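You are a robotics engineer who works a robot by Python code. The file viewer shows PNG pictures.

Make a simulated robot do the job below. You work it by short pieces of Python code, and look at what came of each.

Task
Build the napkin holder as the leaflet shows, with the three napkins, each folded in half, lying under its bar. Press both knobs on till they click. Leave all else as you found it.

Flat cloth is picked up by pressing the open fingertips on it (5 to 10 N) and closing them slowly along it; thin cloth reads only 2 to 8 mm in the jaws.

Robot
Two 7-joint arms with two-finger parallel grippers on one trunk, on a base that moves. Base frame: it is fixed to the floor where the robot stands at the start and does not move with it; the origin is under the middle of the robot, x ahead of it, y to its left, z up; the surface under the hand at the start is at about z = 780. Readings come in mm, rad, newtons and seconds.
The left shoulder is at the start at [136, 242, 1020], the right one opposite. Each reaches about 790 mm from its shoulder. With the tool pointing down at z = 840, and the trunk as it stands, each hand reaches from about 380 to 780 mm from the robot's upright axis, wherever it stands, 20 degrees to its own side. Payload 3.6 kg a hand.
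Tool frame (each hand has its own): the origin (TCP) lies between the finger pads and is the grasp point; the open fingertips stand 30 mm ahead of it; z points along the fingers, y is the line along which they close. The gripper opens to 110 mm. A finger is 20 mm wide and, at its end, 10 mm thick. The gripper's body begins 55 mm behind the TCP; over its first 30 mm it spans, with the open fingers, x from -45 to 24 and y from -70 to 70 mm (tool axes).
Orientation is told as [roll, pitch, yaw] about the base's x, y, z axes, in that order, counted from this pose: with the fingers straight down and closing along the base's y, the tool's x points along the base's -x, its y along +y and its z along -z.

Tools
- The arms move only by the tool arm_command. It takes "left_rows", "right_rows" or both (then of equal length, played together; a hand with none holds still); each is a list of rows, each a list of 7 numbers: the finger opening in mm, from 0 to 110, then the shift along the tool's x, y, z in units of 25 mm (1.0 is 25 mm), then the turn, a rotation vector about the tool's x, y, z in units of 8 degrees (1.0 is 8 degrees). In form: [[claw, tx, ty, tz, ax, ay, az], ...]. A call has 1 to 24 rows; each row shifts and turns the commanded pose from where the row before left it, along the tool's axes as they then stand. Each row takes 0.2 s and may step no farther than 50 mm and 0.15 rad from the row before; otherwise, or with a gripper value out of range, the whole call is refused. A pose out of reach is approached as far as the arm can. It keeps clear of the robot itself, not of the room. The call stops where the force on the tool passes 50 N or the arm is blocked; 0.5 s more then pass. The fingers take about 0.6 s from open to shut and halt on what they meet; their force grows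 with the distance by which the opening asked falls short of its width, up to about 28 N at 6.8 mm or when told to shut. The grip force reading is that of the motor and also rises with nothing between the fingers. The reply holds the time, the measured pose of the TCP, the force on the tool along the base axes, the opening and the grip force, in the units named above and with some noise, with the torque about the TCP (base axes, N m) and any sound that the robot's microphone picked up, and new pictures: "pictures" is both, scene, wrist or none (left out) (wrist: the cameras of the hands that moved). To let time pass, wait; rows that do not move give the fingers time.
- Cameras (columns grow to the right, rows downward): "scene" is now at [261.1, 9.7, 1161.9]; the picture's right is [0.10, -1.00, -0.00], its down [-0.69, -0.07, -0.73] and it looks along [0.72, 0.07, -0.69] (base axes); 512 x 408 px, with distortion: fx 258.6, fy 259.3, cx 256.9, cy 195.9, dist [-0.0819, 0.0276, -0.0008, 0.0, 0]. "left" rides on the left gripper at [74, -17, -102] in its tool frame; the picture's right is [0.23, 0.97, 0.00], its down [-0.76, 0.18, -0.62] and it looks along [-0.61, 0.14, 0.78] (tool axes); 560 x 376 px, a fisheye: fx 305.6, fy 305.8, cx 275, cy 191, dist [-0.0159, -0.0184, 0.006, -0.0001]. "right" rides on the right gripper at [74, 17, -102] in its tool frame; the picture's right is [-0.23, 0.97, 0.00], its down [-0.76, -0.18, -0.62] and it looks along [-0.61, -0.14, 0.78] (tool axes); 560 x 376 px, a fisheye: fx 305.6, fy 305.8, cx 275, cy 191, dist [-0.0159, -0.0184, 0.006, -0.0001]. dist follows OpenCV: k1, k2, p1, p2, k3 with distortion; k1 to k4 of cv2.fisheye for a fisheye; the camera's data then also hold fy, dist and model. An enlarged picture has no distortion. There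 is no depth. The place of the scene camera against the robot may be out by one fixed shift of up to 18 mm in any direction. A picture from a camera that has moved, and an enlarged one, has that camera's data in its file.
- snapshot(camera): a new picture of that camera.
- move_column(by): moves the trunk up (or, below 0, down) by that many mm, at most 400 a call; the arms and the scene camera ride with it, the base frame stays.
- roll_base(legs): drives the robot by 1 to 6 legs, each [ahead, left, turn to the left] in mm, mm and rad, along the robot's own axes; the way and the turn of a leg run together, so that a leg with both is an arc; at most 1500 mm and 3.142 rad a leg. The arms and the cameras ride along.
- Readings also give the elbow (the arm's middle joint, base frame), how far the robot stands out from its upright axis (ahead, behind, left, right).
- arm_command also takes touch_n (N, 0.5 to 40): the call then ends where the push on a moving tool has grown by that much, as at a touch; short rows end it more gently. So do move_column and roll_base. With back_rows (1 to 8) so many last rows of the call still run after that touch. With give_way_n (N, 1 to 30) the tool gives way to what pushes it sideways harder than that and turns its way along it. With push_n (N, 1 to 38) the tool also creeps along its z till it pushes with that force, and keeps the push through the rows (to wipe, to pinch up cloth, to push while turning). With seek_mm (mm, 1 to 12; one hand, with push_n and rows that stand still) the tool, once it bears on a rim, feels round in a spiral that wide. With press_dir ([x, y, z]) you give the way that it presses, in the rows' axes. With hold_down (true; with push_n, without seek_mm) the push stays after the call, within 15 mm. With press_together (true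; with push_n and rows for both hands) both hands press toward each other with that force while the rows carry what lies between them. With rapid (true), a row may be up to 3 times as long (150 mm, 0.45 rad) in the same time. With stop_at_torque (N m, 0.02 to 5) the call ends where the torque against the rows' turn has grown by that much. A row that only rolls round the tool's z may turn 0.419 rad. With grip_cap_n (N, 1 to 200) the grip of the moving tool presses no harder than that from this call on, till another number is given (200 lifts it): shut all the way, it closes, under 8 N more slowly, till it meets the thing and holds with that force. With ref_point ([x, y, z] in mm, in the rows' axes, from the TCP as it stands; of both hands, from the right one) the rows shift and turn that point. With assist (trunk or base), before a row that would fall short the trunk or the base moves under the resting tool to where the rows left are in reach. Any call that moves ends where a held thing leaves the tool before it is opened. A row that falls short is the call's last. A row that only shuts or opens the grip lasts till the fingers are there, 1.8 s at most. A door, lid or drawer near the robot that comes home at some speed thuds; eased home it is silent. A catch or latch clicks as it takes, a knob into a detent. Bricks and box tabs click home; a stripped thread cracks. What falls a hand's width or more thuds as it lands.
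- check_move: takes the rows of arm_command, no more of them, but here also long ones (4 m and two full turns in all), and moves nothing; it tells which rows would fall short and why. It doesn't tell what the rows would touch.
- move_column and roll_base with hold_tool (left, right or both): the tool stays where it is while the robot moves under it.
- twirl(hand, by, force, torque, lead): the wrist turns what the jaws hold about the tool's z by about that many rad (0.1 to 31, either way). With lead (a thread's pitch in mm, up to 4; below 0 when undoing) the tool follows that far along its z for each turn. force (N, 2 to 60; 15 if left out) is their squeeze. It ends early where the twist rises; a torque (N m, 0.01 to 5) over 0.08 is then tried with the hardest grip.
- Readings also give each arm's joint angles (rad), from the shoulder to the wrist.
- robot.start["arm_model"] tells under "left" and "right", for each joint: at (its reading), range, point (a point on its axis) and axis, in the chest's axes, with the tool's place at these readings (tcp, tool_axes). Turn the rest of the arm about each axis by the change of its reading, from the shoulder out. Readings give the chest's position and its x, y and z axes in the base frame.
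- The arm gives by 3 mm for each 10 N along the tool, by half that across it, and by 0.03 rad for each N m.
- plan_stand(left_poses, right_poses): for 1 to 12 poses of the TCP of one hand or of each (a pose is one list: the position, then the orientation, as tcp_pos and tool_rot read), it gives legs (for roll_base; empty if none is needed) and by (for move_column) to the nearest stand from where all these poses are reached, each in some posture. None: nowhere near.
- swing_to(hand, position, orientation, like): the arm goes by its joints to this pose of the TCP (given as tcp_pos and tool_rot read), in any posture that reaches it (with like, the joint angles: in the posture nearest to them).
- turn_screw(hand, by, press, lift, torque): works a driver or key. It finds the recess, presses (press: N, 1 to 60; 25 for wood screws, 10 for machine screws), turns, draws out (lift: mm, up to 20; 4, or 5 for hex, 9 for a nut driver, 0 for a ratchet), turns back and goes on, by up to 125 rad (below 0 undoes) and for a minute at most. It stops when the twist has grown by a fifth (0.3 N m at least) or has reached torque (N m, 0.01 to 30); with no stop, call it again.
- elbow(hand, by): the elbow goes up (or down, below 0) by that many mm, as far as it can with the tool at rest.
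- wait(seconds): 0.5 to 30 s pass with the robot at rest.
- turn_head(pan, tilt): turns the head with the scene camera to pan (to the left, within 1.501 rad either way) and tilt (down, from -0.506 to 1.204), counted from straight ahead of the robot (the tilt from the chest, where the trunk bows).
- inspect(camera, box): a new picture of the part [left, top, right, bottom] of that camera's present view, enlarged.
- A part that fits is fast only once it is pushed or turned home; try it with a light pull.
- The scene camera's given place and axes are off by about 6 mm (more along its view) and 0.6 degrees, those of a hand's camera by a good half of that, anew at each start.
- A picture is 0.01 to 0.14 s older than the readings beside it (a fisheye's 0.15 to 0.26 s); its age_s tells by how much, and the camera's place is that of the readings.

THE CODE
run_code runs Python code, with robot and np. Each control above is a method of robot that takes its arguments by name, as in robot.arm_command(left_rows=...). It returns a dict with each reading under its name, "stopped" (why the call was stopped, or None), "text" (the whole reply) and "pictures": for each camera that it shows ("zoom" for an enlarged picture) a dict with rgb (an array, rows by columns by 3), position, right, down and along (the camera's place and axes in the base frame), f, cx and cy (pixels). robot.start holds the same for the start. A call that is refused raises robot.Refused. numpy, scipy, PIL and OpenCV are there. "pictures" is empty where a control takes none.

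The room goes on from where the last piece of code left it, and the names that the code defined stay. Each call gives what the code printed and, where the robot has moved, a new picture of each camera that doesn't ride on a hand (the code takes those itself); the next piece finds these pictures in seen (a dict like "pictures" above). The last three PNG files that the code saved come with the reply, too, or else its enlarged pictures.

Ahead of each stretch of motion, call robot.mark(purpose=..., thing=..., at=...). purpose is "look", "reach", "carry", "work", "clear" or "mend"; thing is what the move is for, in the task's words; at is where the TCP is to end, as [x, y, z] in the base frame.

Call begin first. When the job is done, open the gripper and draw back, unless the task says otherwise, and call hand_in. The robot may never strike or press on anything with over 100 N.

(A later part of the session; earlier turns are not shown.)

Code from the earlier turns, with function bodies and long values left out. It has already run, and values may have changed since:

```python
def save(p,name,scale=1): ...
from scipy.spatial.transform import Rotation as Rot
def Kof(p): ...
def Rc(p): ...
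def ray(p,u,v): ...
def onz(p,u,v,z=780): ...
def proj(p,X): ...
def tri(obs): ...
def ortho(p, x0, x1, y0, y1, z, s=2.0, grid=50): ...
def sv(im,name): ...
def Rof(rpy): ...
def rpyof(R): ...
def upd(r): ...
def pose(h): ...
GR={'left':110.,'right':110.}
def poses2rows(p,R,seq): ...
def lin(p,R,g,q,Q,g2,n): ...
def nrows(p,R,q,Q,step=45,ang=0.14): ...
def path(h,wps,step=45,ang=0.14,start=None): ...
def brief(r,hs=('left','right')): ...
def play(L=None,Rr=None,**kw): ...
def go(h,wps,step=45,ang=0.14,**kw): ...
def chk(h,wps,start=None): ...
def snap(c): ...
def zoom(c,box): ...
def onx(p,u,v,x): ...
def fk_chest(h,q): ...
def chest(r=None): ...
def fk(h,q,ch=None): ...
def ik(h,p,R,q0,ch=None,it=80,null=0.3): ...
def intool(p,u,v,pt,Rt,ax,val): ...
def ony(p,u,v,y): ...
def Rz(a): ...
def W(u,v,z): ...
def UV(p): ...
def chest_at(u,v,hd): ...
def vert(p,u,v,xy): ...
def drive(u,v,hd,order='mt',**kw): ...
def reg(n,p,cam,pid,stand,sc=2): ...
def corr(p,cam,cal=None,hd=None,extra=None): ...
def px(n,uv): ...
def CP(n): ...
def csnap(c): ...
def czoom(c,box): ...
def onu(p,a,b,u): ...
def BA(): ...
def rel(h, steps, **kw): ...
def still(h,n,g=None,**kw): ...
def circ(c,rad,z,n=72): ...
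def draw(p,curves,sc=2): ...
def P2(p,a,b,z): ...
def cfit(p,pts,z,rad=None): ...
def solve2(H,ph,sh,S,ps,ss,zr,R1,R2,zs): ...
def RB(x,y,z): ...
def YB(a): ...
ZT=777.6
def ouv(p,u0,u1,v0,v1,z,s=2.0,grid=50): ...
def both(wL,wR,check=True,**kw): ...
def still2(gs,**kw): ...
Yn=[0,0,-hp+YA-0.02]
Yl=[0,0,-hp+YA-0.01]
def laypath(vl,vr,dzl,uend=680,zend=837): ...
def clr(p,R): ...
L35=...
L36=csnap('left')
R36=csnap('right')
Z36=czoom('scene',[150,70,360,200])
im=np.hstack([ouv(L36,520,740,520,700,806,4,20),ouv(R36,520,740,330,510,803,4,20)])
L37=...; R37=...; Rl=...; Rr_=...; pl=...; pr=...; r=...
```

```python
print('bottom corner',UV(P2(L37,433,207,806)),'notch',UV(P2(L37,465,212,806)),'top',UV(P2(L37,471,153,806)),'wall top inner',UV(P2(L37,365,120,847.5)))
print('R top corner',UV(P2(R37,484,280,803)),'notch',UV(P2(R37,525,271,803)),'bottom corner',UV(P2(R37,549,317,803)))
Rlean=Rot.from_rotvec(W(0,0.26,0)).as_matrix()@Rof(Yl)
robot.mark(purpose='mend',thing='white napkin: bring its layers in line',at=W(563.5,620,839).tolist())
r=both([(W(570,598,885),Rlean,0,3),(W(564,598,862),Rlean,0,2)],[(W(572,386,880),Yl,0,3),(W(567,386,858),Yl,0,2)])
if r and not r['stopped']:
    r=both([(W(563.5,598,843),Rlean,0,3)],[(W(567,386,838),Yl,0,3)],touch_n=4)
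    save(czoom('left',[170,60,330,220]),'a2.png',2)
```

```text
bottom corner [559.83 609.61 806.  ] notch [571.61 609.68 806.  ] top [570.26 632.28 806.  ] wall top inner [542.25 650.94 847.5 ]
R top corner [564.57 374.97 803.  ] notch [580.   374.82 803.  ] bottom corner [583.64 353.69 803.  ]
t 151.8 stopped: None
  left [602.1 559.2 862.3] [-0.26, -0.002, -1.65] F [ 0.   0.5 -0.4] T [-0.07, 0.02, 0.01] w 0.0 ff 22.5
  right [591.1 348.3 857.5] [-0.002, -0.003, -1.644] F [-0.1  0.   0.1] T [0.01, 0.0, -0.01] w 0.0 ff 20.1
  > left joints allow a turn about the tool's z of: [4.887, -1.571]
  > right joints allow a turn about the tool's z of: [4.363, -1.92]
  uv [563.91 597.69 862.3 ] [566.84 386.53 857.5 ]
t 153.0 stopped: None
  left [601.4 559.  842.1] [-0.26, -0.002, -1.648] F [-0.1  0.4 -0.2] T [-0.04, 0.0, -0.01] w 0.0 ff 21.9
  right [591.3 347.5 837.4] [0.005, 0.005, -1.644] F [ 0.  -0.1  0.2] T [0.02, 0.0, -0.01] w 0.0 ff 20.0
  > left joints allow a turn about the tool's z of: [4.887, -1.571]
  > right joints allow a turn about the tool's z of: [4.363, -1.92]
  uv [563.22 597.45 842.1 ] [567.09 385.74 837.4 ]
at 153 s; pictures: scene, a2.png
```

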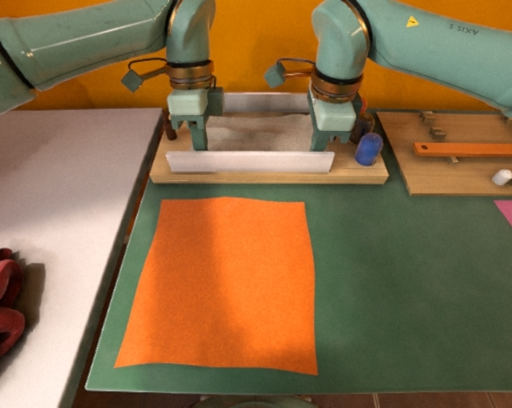

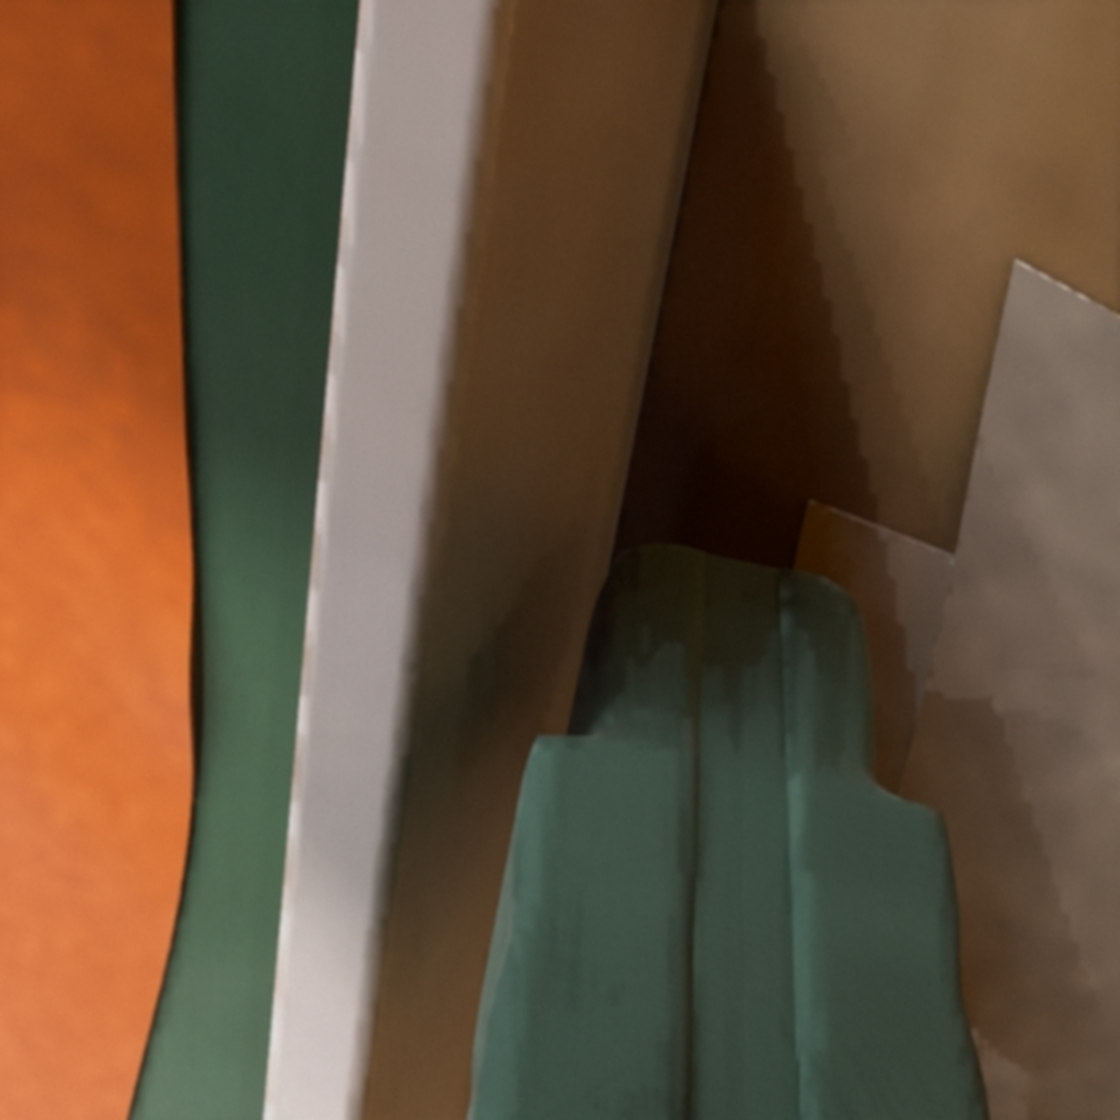

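```python
pl,Rl=pose('left');pr,Rr_=pose('right')
r=both([(pl+W(4,0,-1),Rl,0,1),(pl+W(4,0,-1),Rl,0,3)],[(pr,Rr_,0,4)],check=False,push_n=4)
pl,Rl=pose('left');pr,Rr_=pose('right')
if pl[2]<842:
    r=both([(pl+W(0.3,21,0),Rl,0,5)],[(pr,Rr_,0,5)],check=False,push_n=4)
    save(csnap('left'),'a1.png',2)
    pl,Rl=pose('left');pr,Rr_=pose('right')
    robot.mark(purpose='clear',thing='white napkin',at=W(600,620,900).tolist())
    r=both([(pl+W(2,0,14),Rl,0,2),(pl+W(8,0,40),Rl,0,1),(pl+W(25,0,62),Yl,40,2)],[(pr+W(1,0,14),Rr_,0,2),(pr+W(4,0,40),Rr_,0,1),(pr+W(30,12,62),Rr_,40,2)],check=False)
    L38=csnap('left');R38=csnap('right');save(L38,'a2.png',2);save(R38,'a3.png',2)
```

```text
t 154.0 stopped: None
  left [604.6 559.  839.8] [-0.258, -0.004, -1.64] F [0.5 0.3 3.7] T [-0.03, -0.05, -0.01] w 0.0 ff 22.0
  right [591.1 347.6 834. ] [0.007, 0.005, -1.644] F [ 0.6 -0.1  5.1] T [-0.01, -0.08, -0.01] w 0.0 ff 19.9
  > left_mean force: [0.21, 0.15, 3.34]
  > right_mean force: [-0.06, 0.04, 1.37]
  > left joints allow a turn about the tool's z of: [4.887, -1.571]
  > right joints allow a turn about the tool's z of: [4.363, -2.094]
  uv [566.42 597.66 839.8 ] [566.89 385.83 834.  ]
t 155.4 stopped: None
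  left [605.7 578.7 839.6] [-0.258, -0.007, -1.641] F [-0.1 -1.1  5. ] T [-0.13, 0.02, 0.0] w 0.0 ff 22.3
  right [591.1 347.6 833.9] [0.007, 0.005, -1.644] F [-0.3  0.5  4.1] T [-0.01, -0.01, -0.01] w 0.0 ff 19.6
  > left joints allow a turn about the tool's z of: [4.887, -1.571]
  > right joints allow a turn about the tool's z of: [4.363, -2.094]
  uv [566.21 617.39 839.6 ] [566.89 385.83 833.9 ]
t 156.8 stopped: None
  left [631.  578.2 899.9] [-0.002, -0.002, -1.649] F [-0.4  0.6 -0.3] T [-0.08, -0.05, -0.02] w 40.0 ff 0.0
  right [622.6 356.7 894.5] [0.005, 0.007, -1.644] F [ 0.1 -0.1  0.2] T [0.01, 0.02, -0.02] w 39.7 ff 0.1
  > left joints allow a turn about the tool's z of: [4.887, -1.396]
  > right joints allow a turn about the tool's z of: [4.538, -1.92]
  uv [591.49 618.56 899.9 ] [597.72 396.99 894.5 ]
at 157 s; pictures: scene, a1.png, a2.png, a3.png
```

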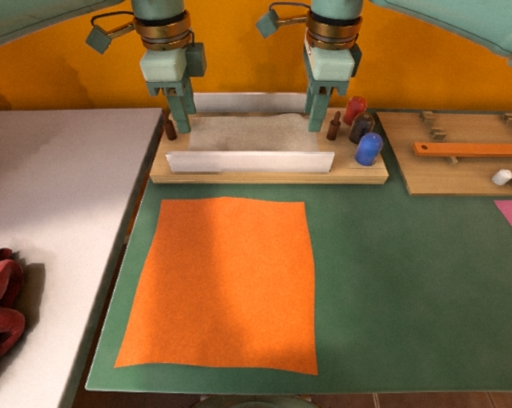

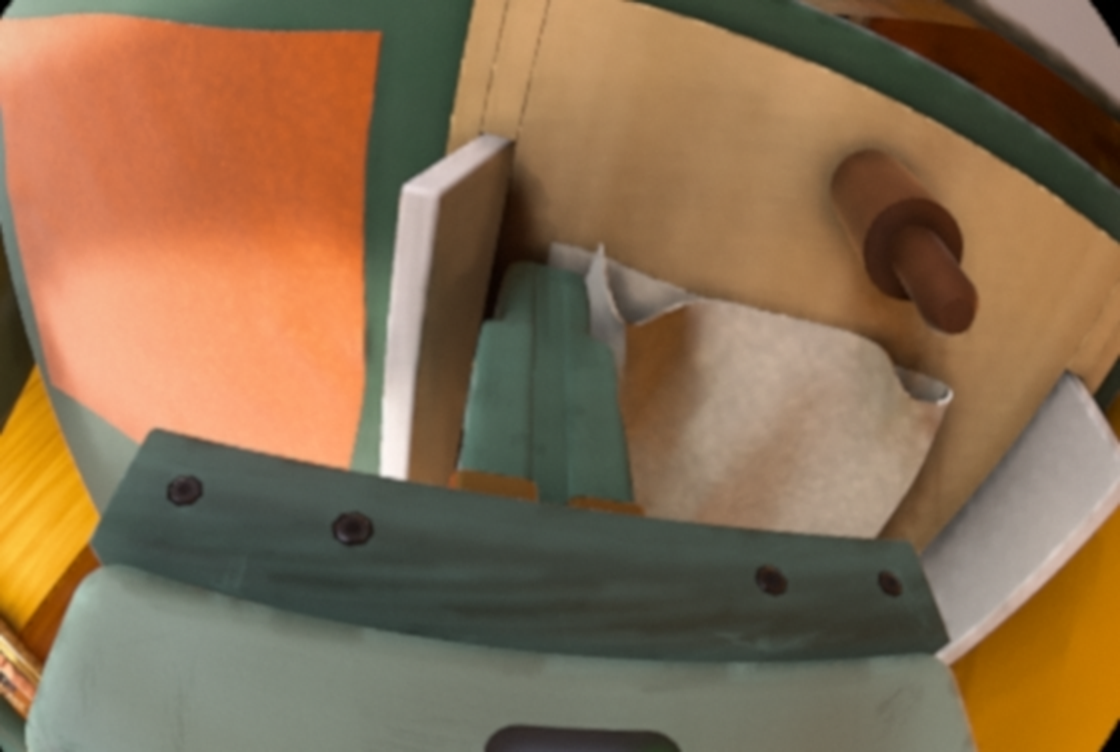

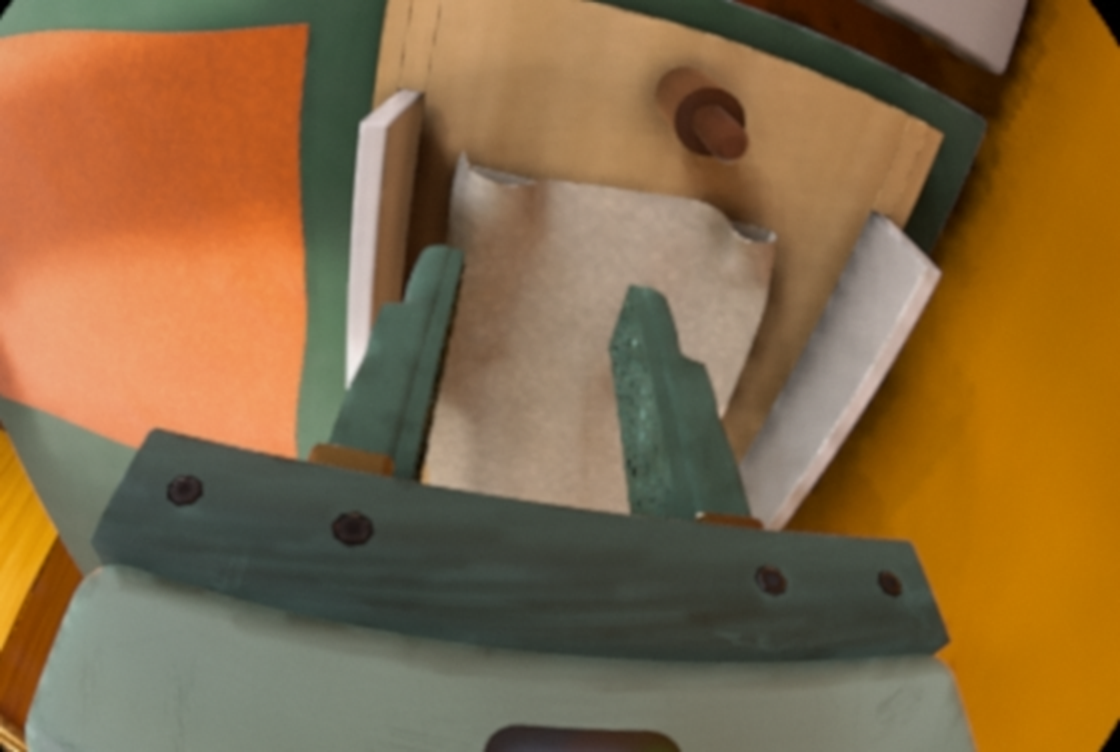

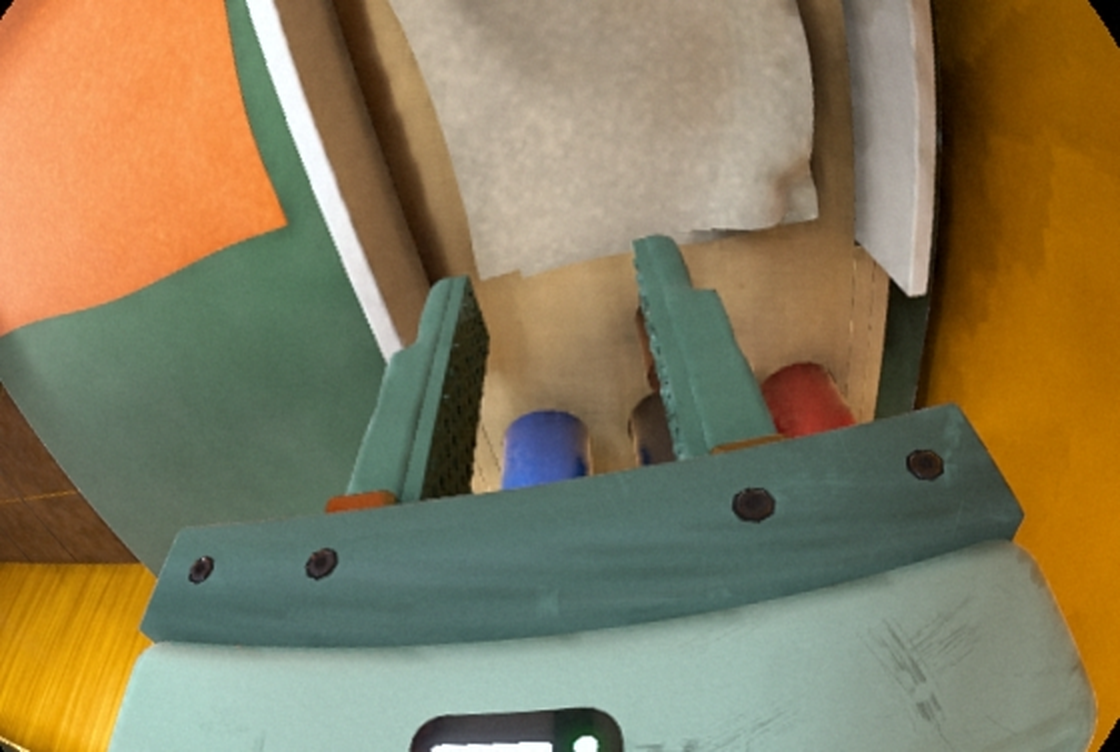

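```python
S38=csnap('scene')
print([UV(P2(S38,a,b,ZT)) for a,b in [(229,735),(322,400),(636,750),(609,404)]])
robot.mark(purpose='reach',thing='orange napkin',at=W(364,645,812).tolist())
r=both([(W(500,630,900),Yn,30,3),(W(364,645,850),Yn,30,4)],[(W(500,415,897),Yn,30,3),(W(361,438,847),Yn,30,4)])
if r:
    L39=csnap('left');R39=csnap('right');S39=csnap('scene');save(L39,'a2.png',2);save(R39,'a3.png',2)
    save(czoom('scene',[150,70,360,200]),'a1.png',2)
```

```text
[array([236.54, 673.97, 777.6 ]), array([487.53, 666.6 , 777.6 ]), array([230.11, 425.68, 777.6 ]), array([482.35, 415.81, 777.6 ])]
t 158.7 stopped: None
  left [405.6 619.9 849.5] [0.002, 0.009, -1.656] F [-0.3  0.5  0. ] T [-0.06, -0.03, -0.01] w 30.0 ff 0.0
  right [388.2 413.9 847.1] [0.002, -0.002, -1.662] F [-0.2 -0.2  0.3] T [0.03, -0.02, -0.02] w 30.2 ff 0.0
  > left joints allow a turn about the tool's z of: [5.76, -0.873]
  > right joints allow a turn about the tool's z of: [3.84, -2.793]
  uv [363.83 645.3  849.5 ] [360.06 438.6  847.1 ]
at 159 s; pictures: scene, a2.png, a3.png, a1.png
```

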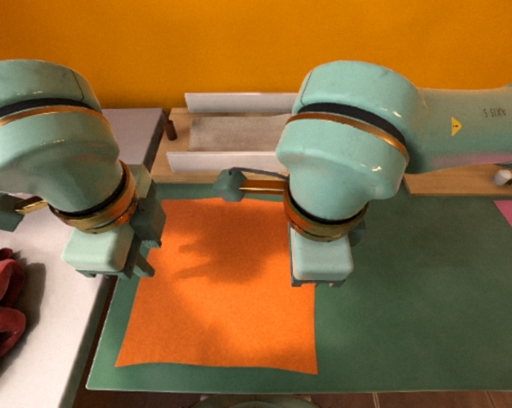

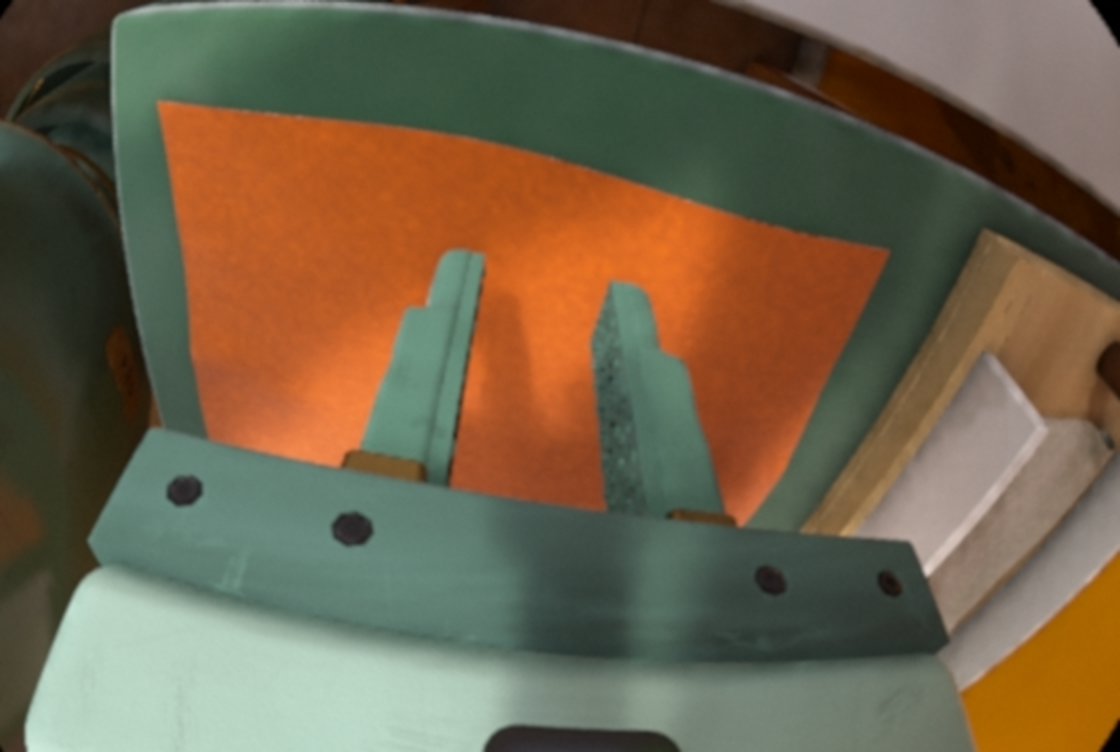

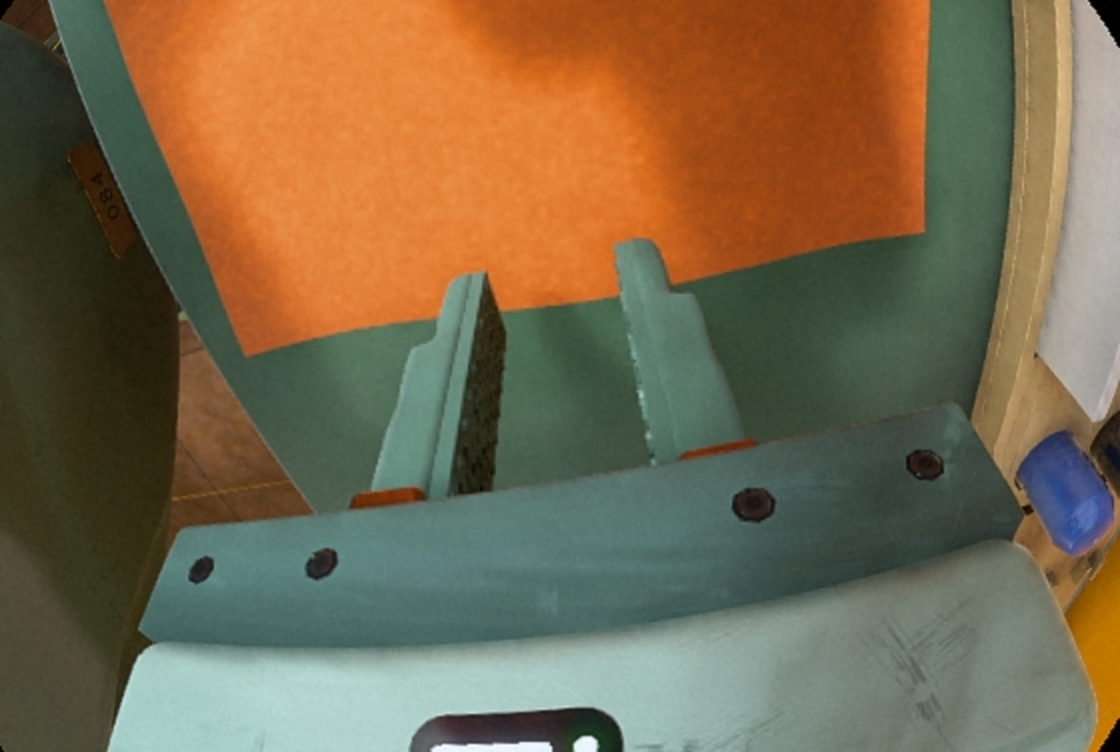

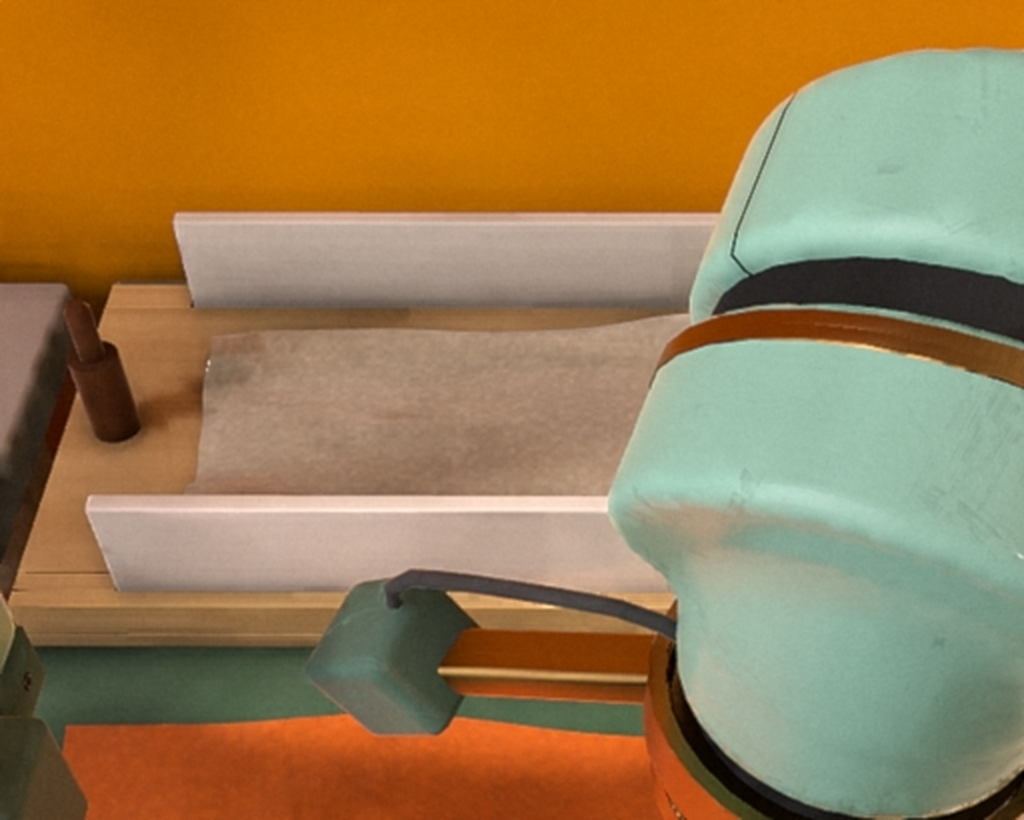

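```python
a=[UV(P2(L39,x,y,781)) for x,y in [(159,101),(890,250),(520,150)]];b=[UV(P2(R39,x,y,778.3)) for x,y in [(246,357),(925,232),(570,303)]];print(a,b)
ul,ur=(a[0][0]+a[1][0])/2+1,(b[0][0]+b[1][0])/2+1;vl,vr=a[2][1]-25,b[2][1]+25;print(ul,ur,vl,vr)
robot.mark(purpose='work',thing='orange napkin',at=W(ul,vl,812).tolist())
r=both([(W(ul,vl,815),Yn,30,3)],[(W(ur,vr,812),Yn,30,3)])
r=still2([30]*4,push_n=7)
Lc,Rc_=csnap('left'),csnap('right');save(Lc,'a1.png',2);save(Rc_,'a2.png',2)
```

```text
[array([233.28, 676.88, 781.  ]), array([479.35, 670.82, 781.  ]), array([351.26, 671.88, 781.  ])] [array([235.5 , 422.69, 778.3 ]), array([486.95, 412.99, 778.3 ]), array([358.57, 411.9 , 778.3 ])]
357.31728166273876 362.2254853893428 646.8778095993262 436.90393633943324
t 159.6 stopped: None
  left [398.7 622.3 814.8] [-0.002, 0.0, -1.656] F [-0.4  0.4  0.2] T [-0.05, -0.04, -0.01] w 30.0 ff 0.0
  right [390.6 412.5 811.3] [-0.002, -0.003, -1.653] F [ 0.  -0.1  0.1] T [0.02, 0.0, -0.02] w 30.2 ff 0.1
  > left joints allow a turn about the tool's z of: [5.934, -0.873]
  > right joints allow a turn about the tool's z of: [3.665, -2.967]
  uv [356.79 647.24 814.8 ] [362.54 437.36 811.3 ]
t 160.7 stopped: None
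  left [399.  622.1 811.8] [0.0, 0.0, -1.656] F [ 2.4  1.1 10.4] T [0.03, 0.03, -0.05] w 29.7 ff 0.0
  right [390.1 412.6 808.6] [-0.002, -0.003, -1.653] F [-1.1  0.1  7.3] T [-0.05, 0.0, -0.02] w 30.2 ff 0.1
  > left_mean force: [1.15, 0.77, 3.7]
  > right_mean force: [-0.78, 0.1, 4.02]
  > left joints allow a turn about the tool's z of: [5.934, -0.873]
  > right joints allow a turn about the tool's z of: [3.665, -2.967]
  uv [357.1  647.06 811.8 ] [362.04 437.43 808.6 ]
at 161 s; pictures: scene, a1.png, a2.png
```

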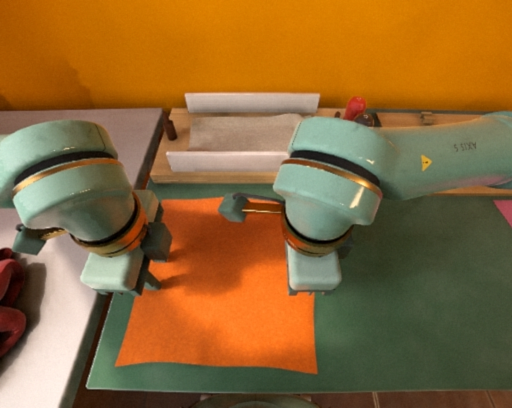

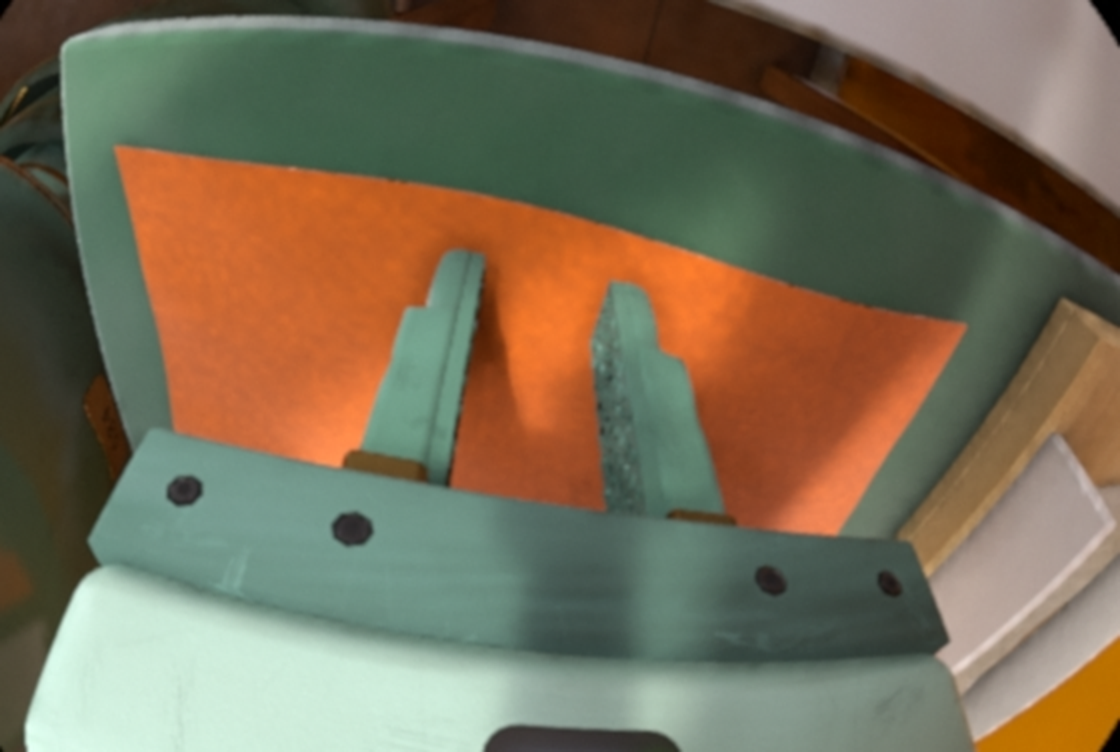

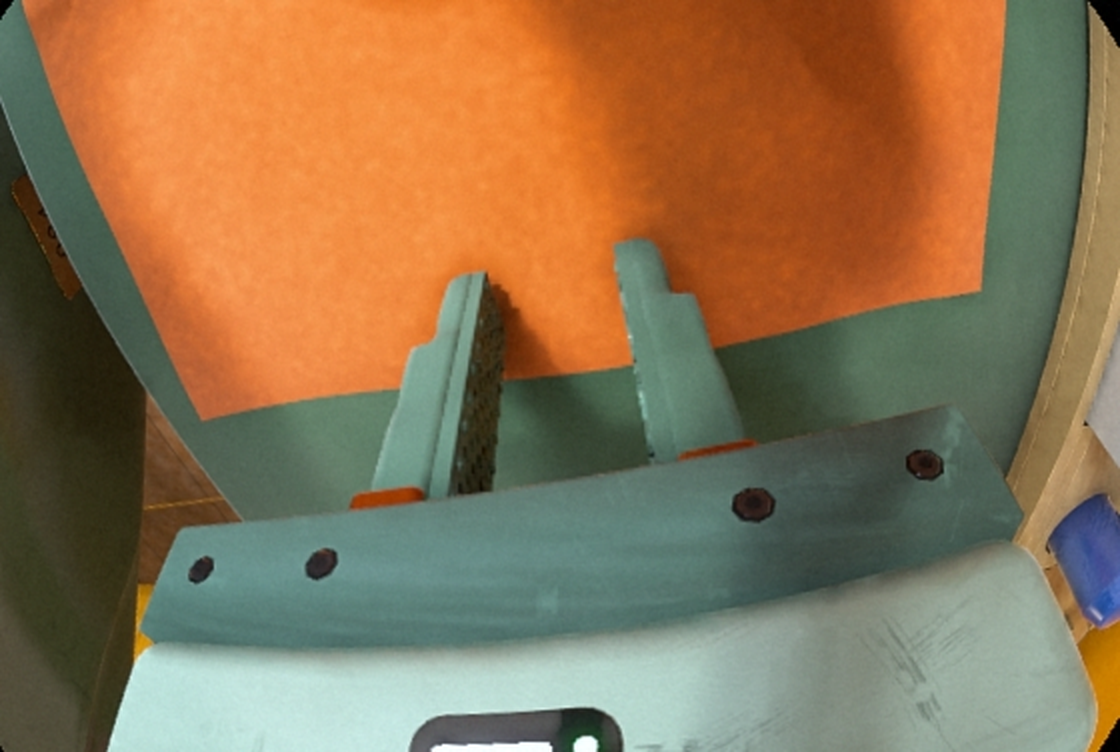

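```python
print([intool(Lc,a/2,b/2,*pose('left'),2,30) for a,b in [(115,146),(967,324)]],[intool(Rc_,a/2,b/2,*pose('right'),2,30) for a,b in [(203,421),(981,291)]])
r=still2([0]*3,push_n=7,grip_cap_n=7)
Lc,Rc_=csnap('left'),csnap('right');save(Lc,'a1.png',2);save(Rc_,'a2.png',2)
```

```text
[array([  27.1 , -120.37,   30.  ]), array([ 25.64, 127.13,  30.  ])] [array([ -16.97, -124.01,   30.  ]), array([-22.77, 126.2 ,  30.  ])]
t 163.7 stopped: None
  left [398.5 622.  811.5] [-0.002, 0.002, -1.658] F [-1.6  0.6  6.6] T [0.01, -0.07, -0.01] w 0.0 ff 10.4
  right [389.9 413.  808.6] [0.0, -0.003, -1.649] F [-0.4  0.2  6.6] T [-0.02, 0.02, 0.01] w 9.7 ff 4.5
  > left_mean force: [-1.48, 0.59, 6.41]
  > right_mean force: [-0.45, 0.16, 6.81]
  > left joints allow a turn about the tool's z of: [5.934, -0.873]
  > right joints allow a turn about the tool's z of: [3.665, -2.967]
  uv [356.61 646.93 811.5 ] [361.81 437.82 808.6 ]
at 164 s; pictures: scene, a1.png, a2.png
```

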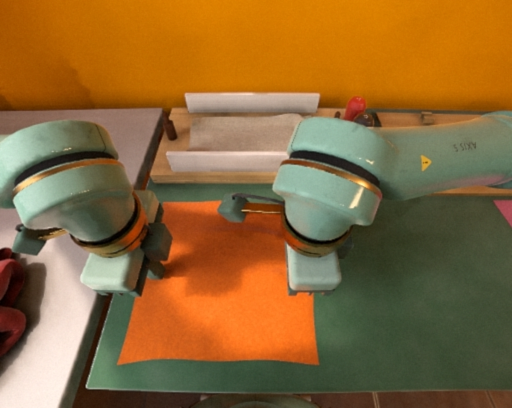

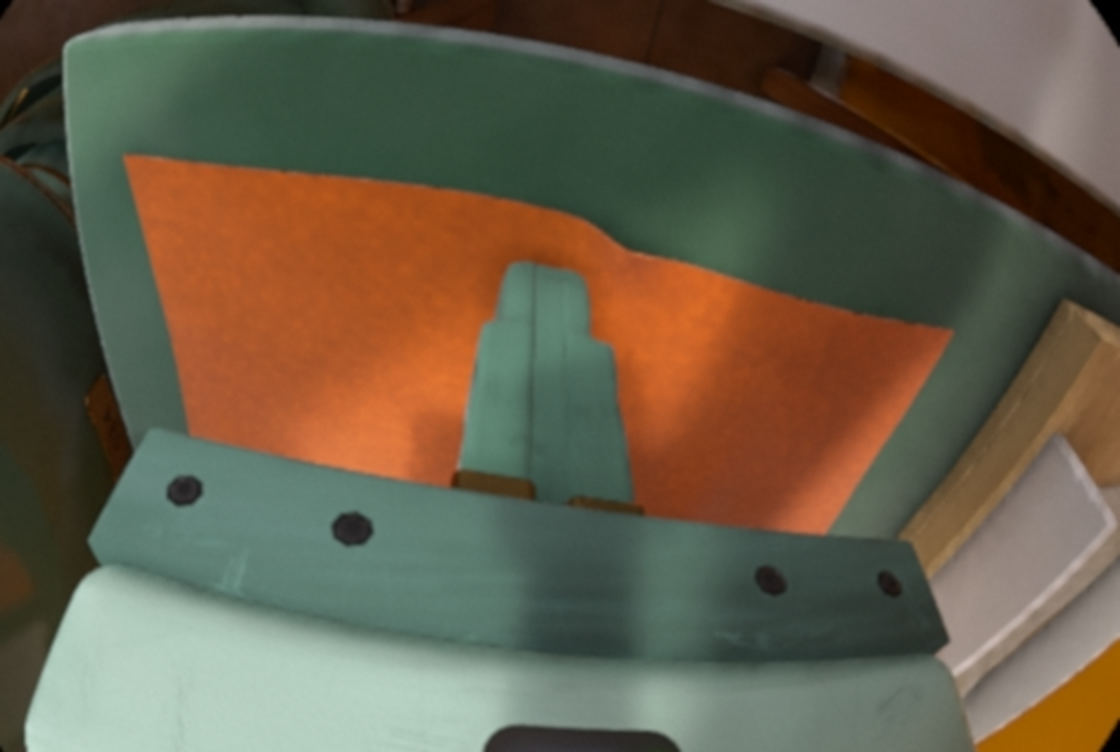

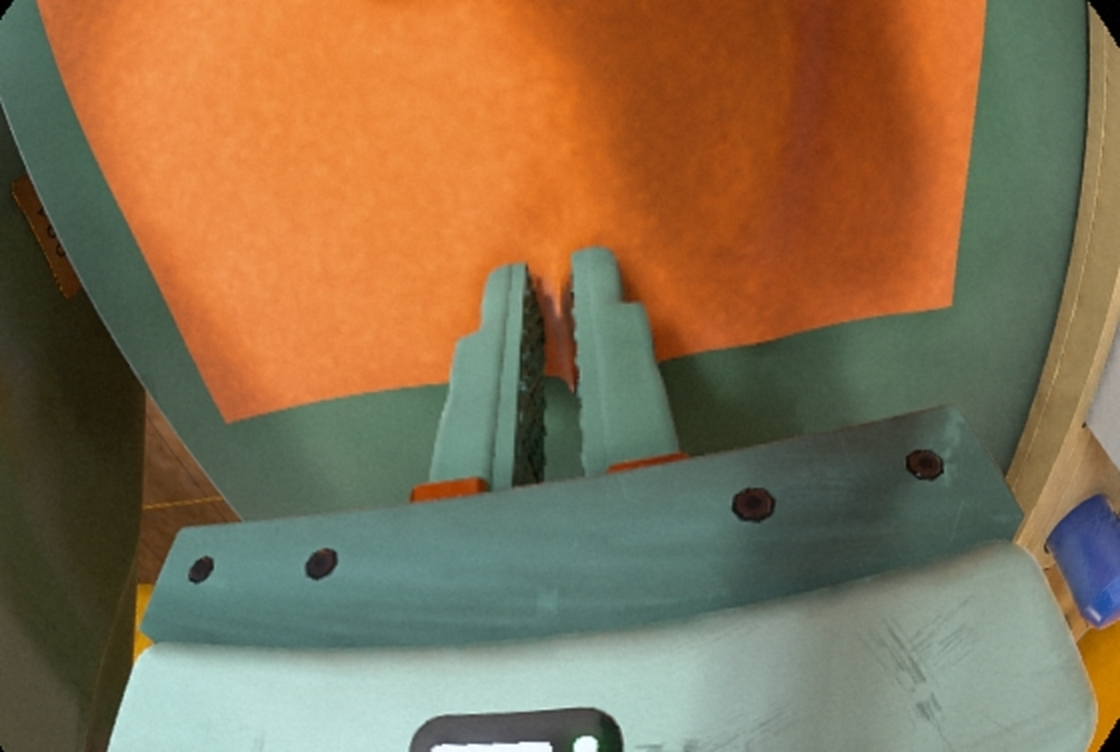

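```python
robot.mark(purpose='mend',thing='orange napkin: pinch again with the left hand',at=W(358,647,812).tolist())
pl,Rl=pose('left');pr,Rr_=pose('right')
r=both([(pl+W(0,0,10),Rl,0,1),(pl+W(2.5,0,11),Rl,40,2)],[(pr,Rr_,0,3)],check=False,grip_cap_n=200)
Lc,Rc_=csnap('left'),csnap('right');save(Lc,'a1.png',2);save(Rc_,'a2.png',2)
```

```text
t 164.7 stopped: None
  left [401.1 621.7 820.5] [-0.001, -0.003, -1.658] F [-0.1  0.5 -0.2] T [-0.05, -0.01, -0.01] w 40.2 ff 0.0
  right [390.2 412.4 808.6] [0.0, 0.005, -1.649] F [-0.5  1.3  7. ] T [-0.02, 0.01, -0.02] w 5.1 ff 16.9
  > left joints allow a turn about the tool's z of: [5.934, -0.873]
  > right joints allow a turn about the tool's z of: [3.665, -2.967]
  uv [359.22 646.8  820.5 ] [362.15 437.24 808.6 ]
at 165 s; pictures: scene, a1.png, a2.png
```

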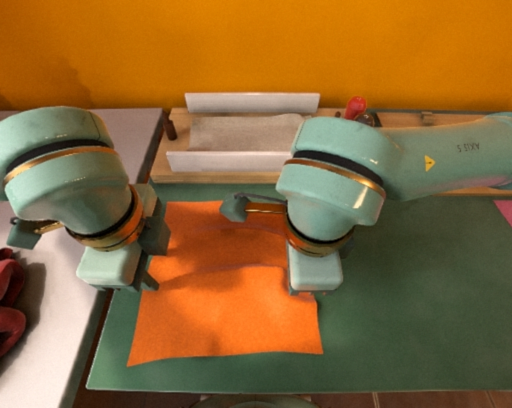

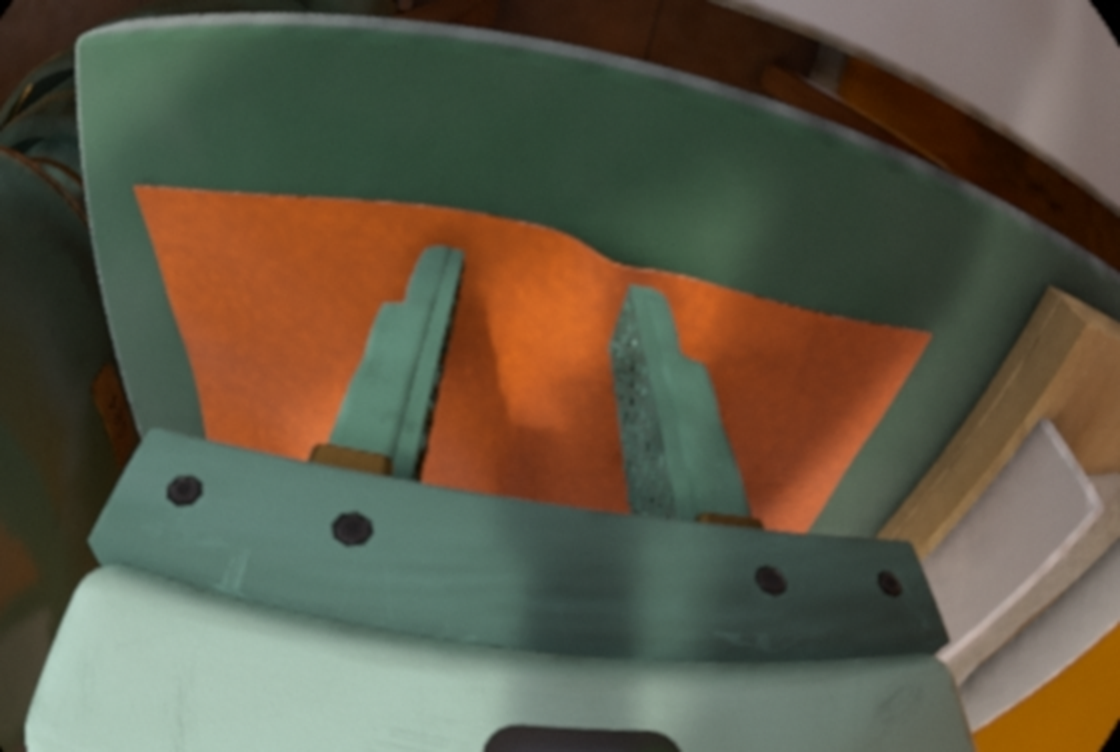

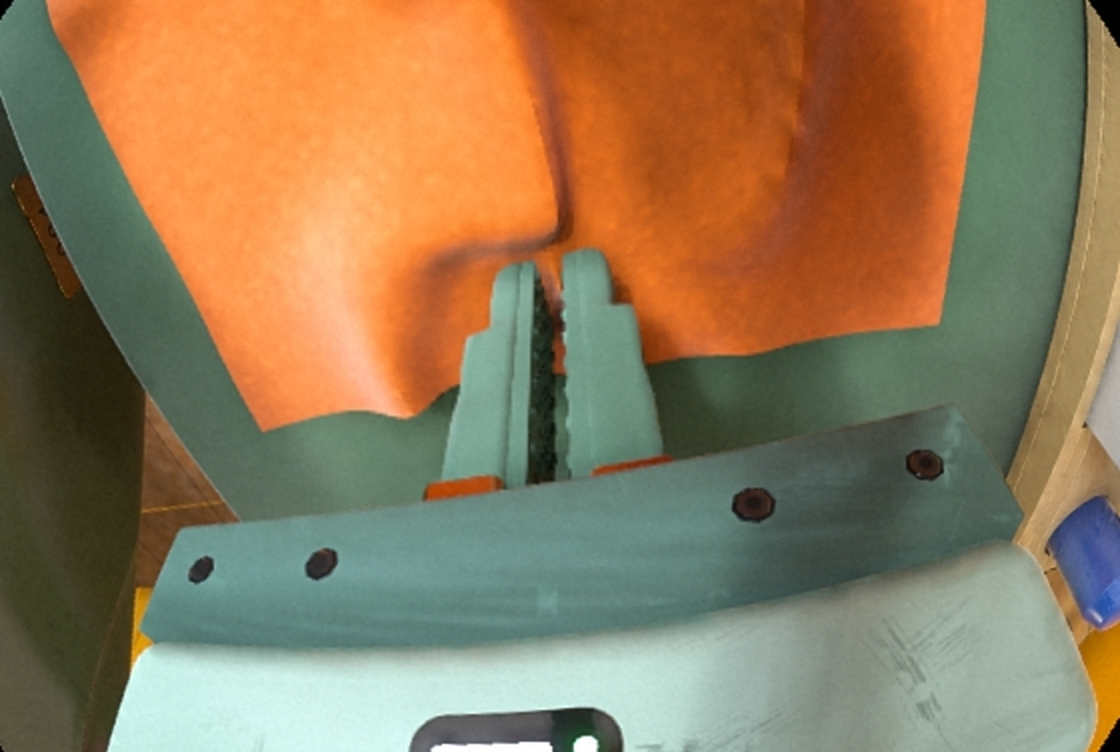

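```python
a=[UV(P2(Lc,x,y,781.5)) for x,y in [(134,186),(931,334),(520,221),(620,265)]];print(a)
print([intool(Rc_,x/2,y/2,*pose('right'),2,30) for x,y in [(263,431),(941,324)]])
ul=(a[0][0]+a[1][0])/2+1.5;vl=(a[2][1]+a[3][1])/2-25;print(ul,vl)
pl,Rl=pose('left')
r=go('left',[(W(ul,vl,818),Yn,40,2),(W(ul,vl,814),Yn,40,1)])
r=still('left',3,40,push_n=6)
rows=[[g,0,0,0.002*(-1)**i,0,0,0] for i,g in enumerate([34,28,22,16,10,4,0,0])];GR['left']=0
r=upd(robot.arm_command(left_rows=rows,push_n=6));brief(r)
Lc,Rc_=csnap('left'),csnap('right');save(Lc,'a1.png',2);save(Rc_,'a2.png',2)
```

```text
[array([238.07, 660.68, 781.5 ]), array([482.3 , 658.96, 781.5 ]), array([349.5 , 663.58, 781.5 ]), array([376.97, 656.67, 781.5 ])]
[array([ -25.71, -102.84,   30.  ]), array([-32.62, 112.03,  30.  ])]
361.6855835882371 635.1220731998828
t 165.8 stopped: None
  left [402.6 610.1 813.6] [-0.001, -0.003, -1.658] F [-0.7  0.5  0.1] T [-0.07, -0.08, -0.01] w 40.2 ff 0.0
  > left joints allow a turn about the tool's z of: [5.934, -0.698]
t 166.6 stopped: None
  left [403.  610.1 811.7] [-0.001, -0.003, -1.658] F [-1.1  0.9  6.2] T [-0.04, 0.0, -0.01] w 40.0 ff 0.1
  > left_mean force: [-0.65, 0.68, 2.82]
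  > right_mean force: [-0.74, -0.46, 6.78]
  > left joints allow a turn about the tool's z of: [5.934, -0.698]
  uv [361.89 635.35 811.7 ]
t 169.8 stopped: None
  left [402.6 609.7 811.7] [-0.002, 0.0, -1.654] F [-0.9 -1.8  6. ] T [-0.1, 0.05, 0.01] w 1.6 ff 28.0
  right [390.3 412.7 808.6] [0.002, -0.002, -1.647] F [-0.5  0.5  6.7] T [0.01, -0.01, -0.01] w 1.9 ff 27.7
  > left joints allow a turn about the tool's z of: [5.934, -0.698]
at 170 s; pictures: scene, a1.png, a2.png
```

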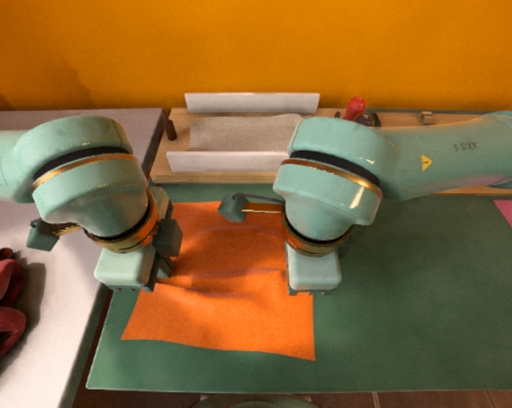

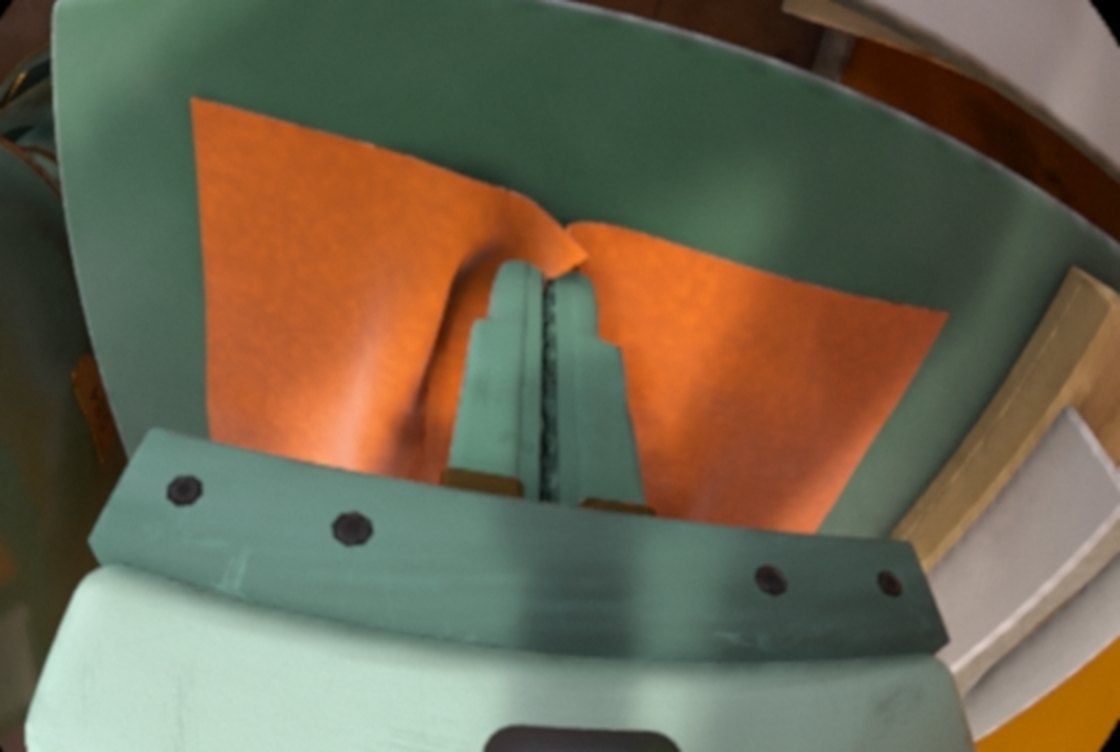

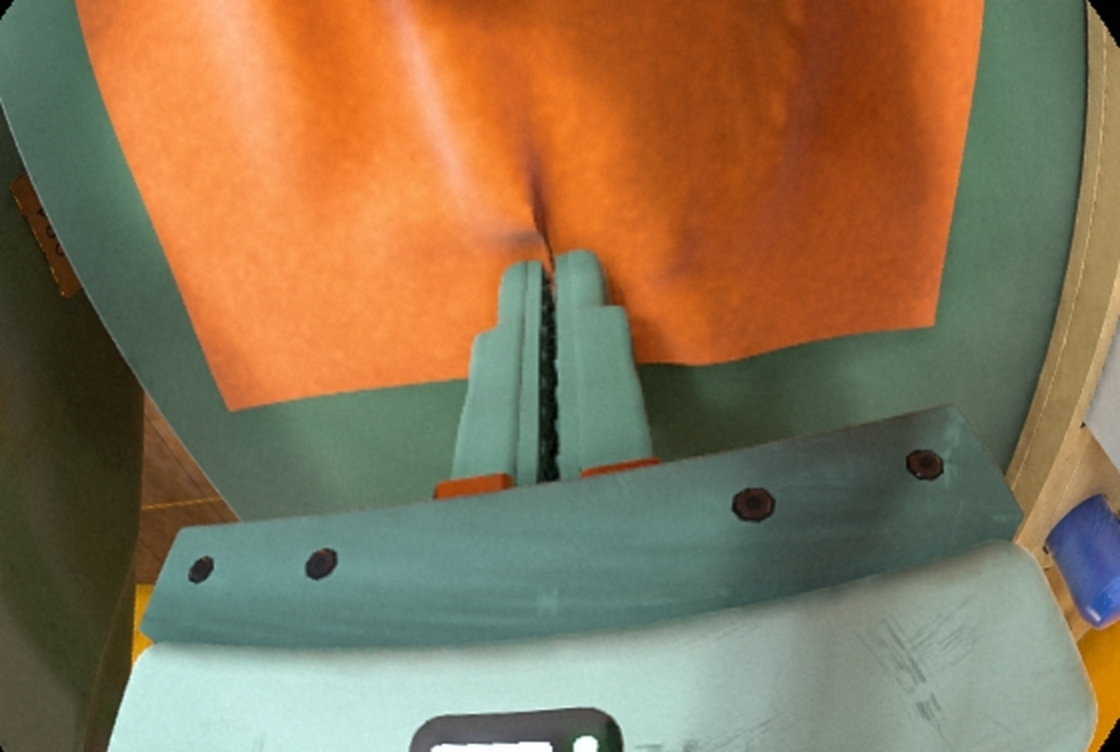

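```python
print([intool(Lc,a/2,b/2,*pose('left'),2,30) for a,b in [(191,97),(947,314)]],[intool(Rc_,a/2,b/2,*pose('right'),2,30) for a,b in [(231,411),(934,325)]])
robot.mark(purpose='carry',thing='orange napkin',at=W(680,605,842).tolist())
pl,Rl=pose('left');pr,Rr_=pose('right')
r=both([(pl+W(0,-1,30),Rl,0,3),(pl+W(10,-29,142),Rl,0,5)],[(pr+W(0,1,30),Rr_,0,3),(pr+W(10,-27,142),Rr_,0,5)])
Z40l=czoom('left',[210,20,350,170]);save(Z40l,'a1.png',2);save(csnap('right'),'a2.png',2);Z40=czoom('scene',[125,165,395,300]);save(Z40,'a3.png',2)
```

```text
[array([ 40.8 , -95.16,  30.  ]), array([ 26.29, 116.71,  30.  ])] [array([ -15.28, -110.14,   30.  ]), array([-32.3 , 109.03,  30.  ])]
t 171.9 stopped: None
  left [410.7 580.1 951.8] [0.0, 0.004, -1.655] F [-0.3  0.  -0.4] T [-0.09, -0.01, -0.02] w 1.6 ff 27.5
  right [398.7 384.2 948.3] [0.0, 0.0, -1.651] F [ 0.2  0.5 -0.3] T [0.03, 0.02, -0.01] w 1.9 ff 28.0
  > left joints allow a turn about the tool's z of: [5.585, -0.873]
  > right joints allow a turn about the tool's z of: [3.84, -2.443]
  uv [371.55 605.92 951.8 ] [372.49 409.66 948.3 ]
at 173 s; pictures: scene, a1.png, a2.png, a3.png
```

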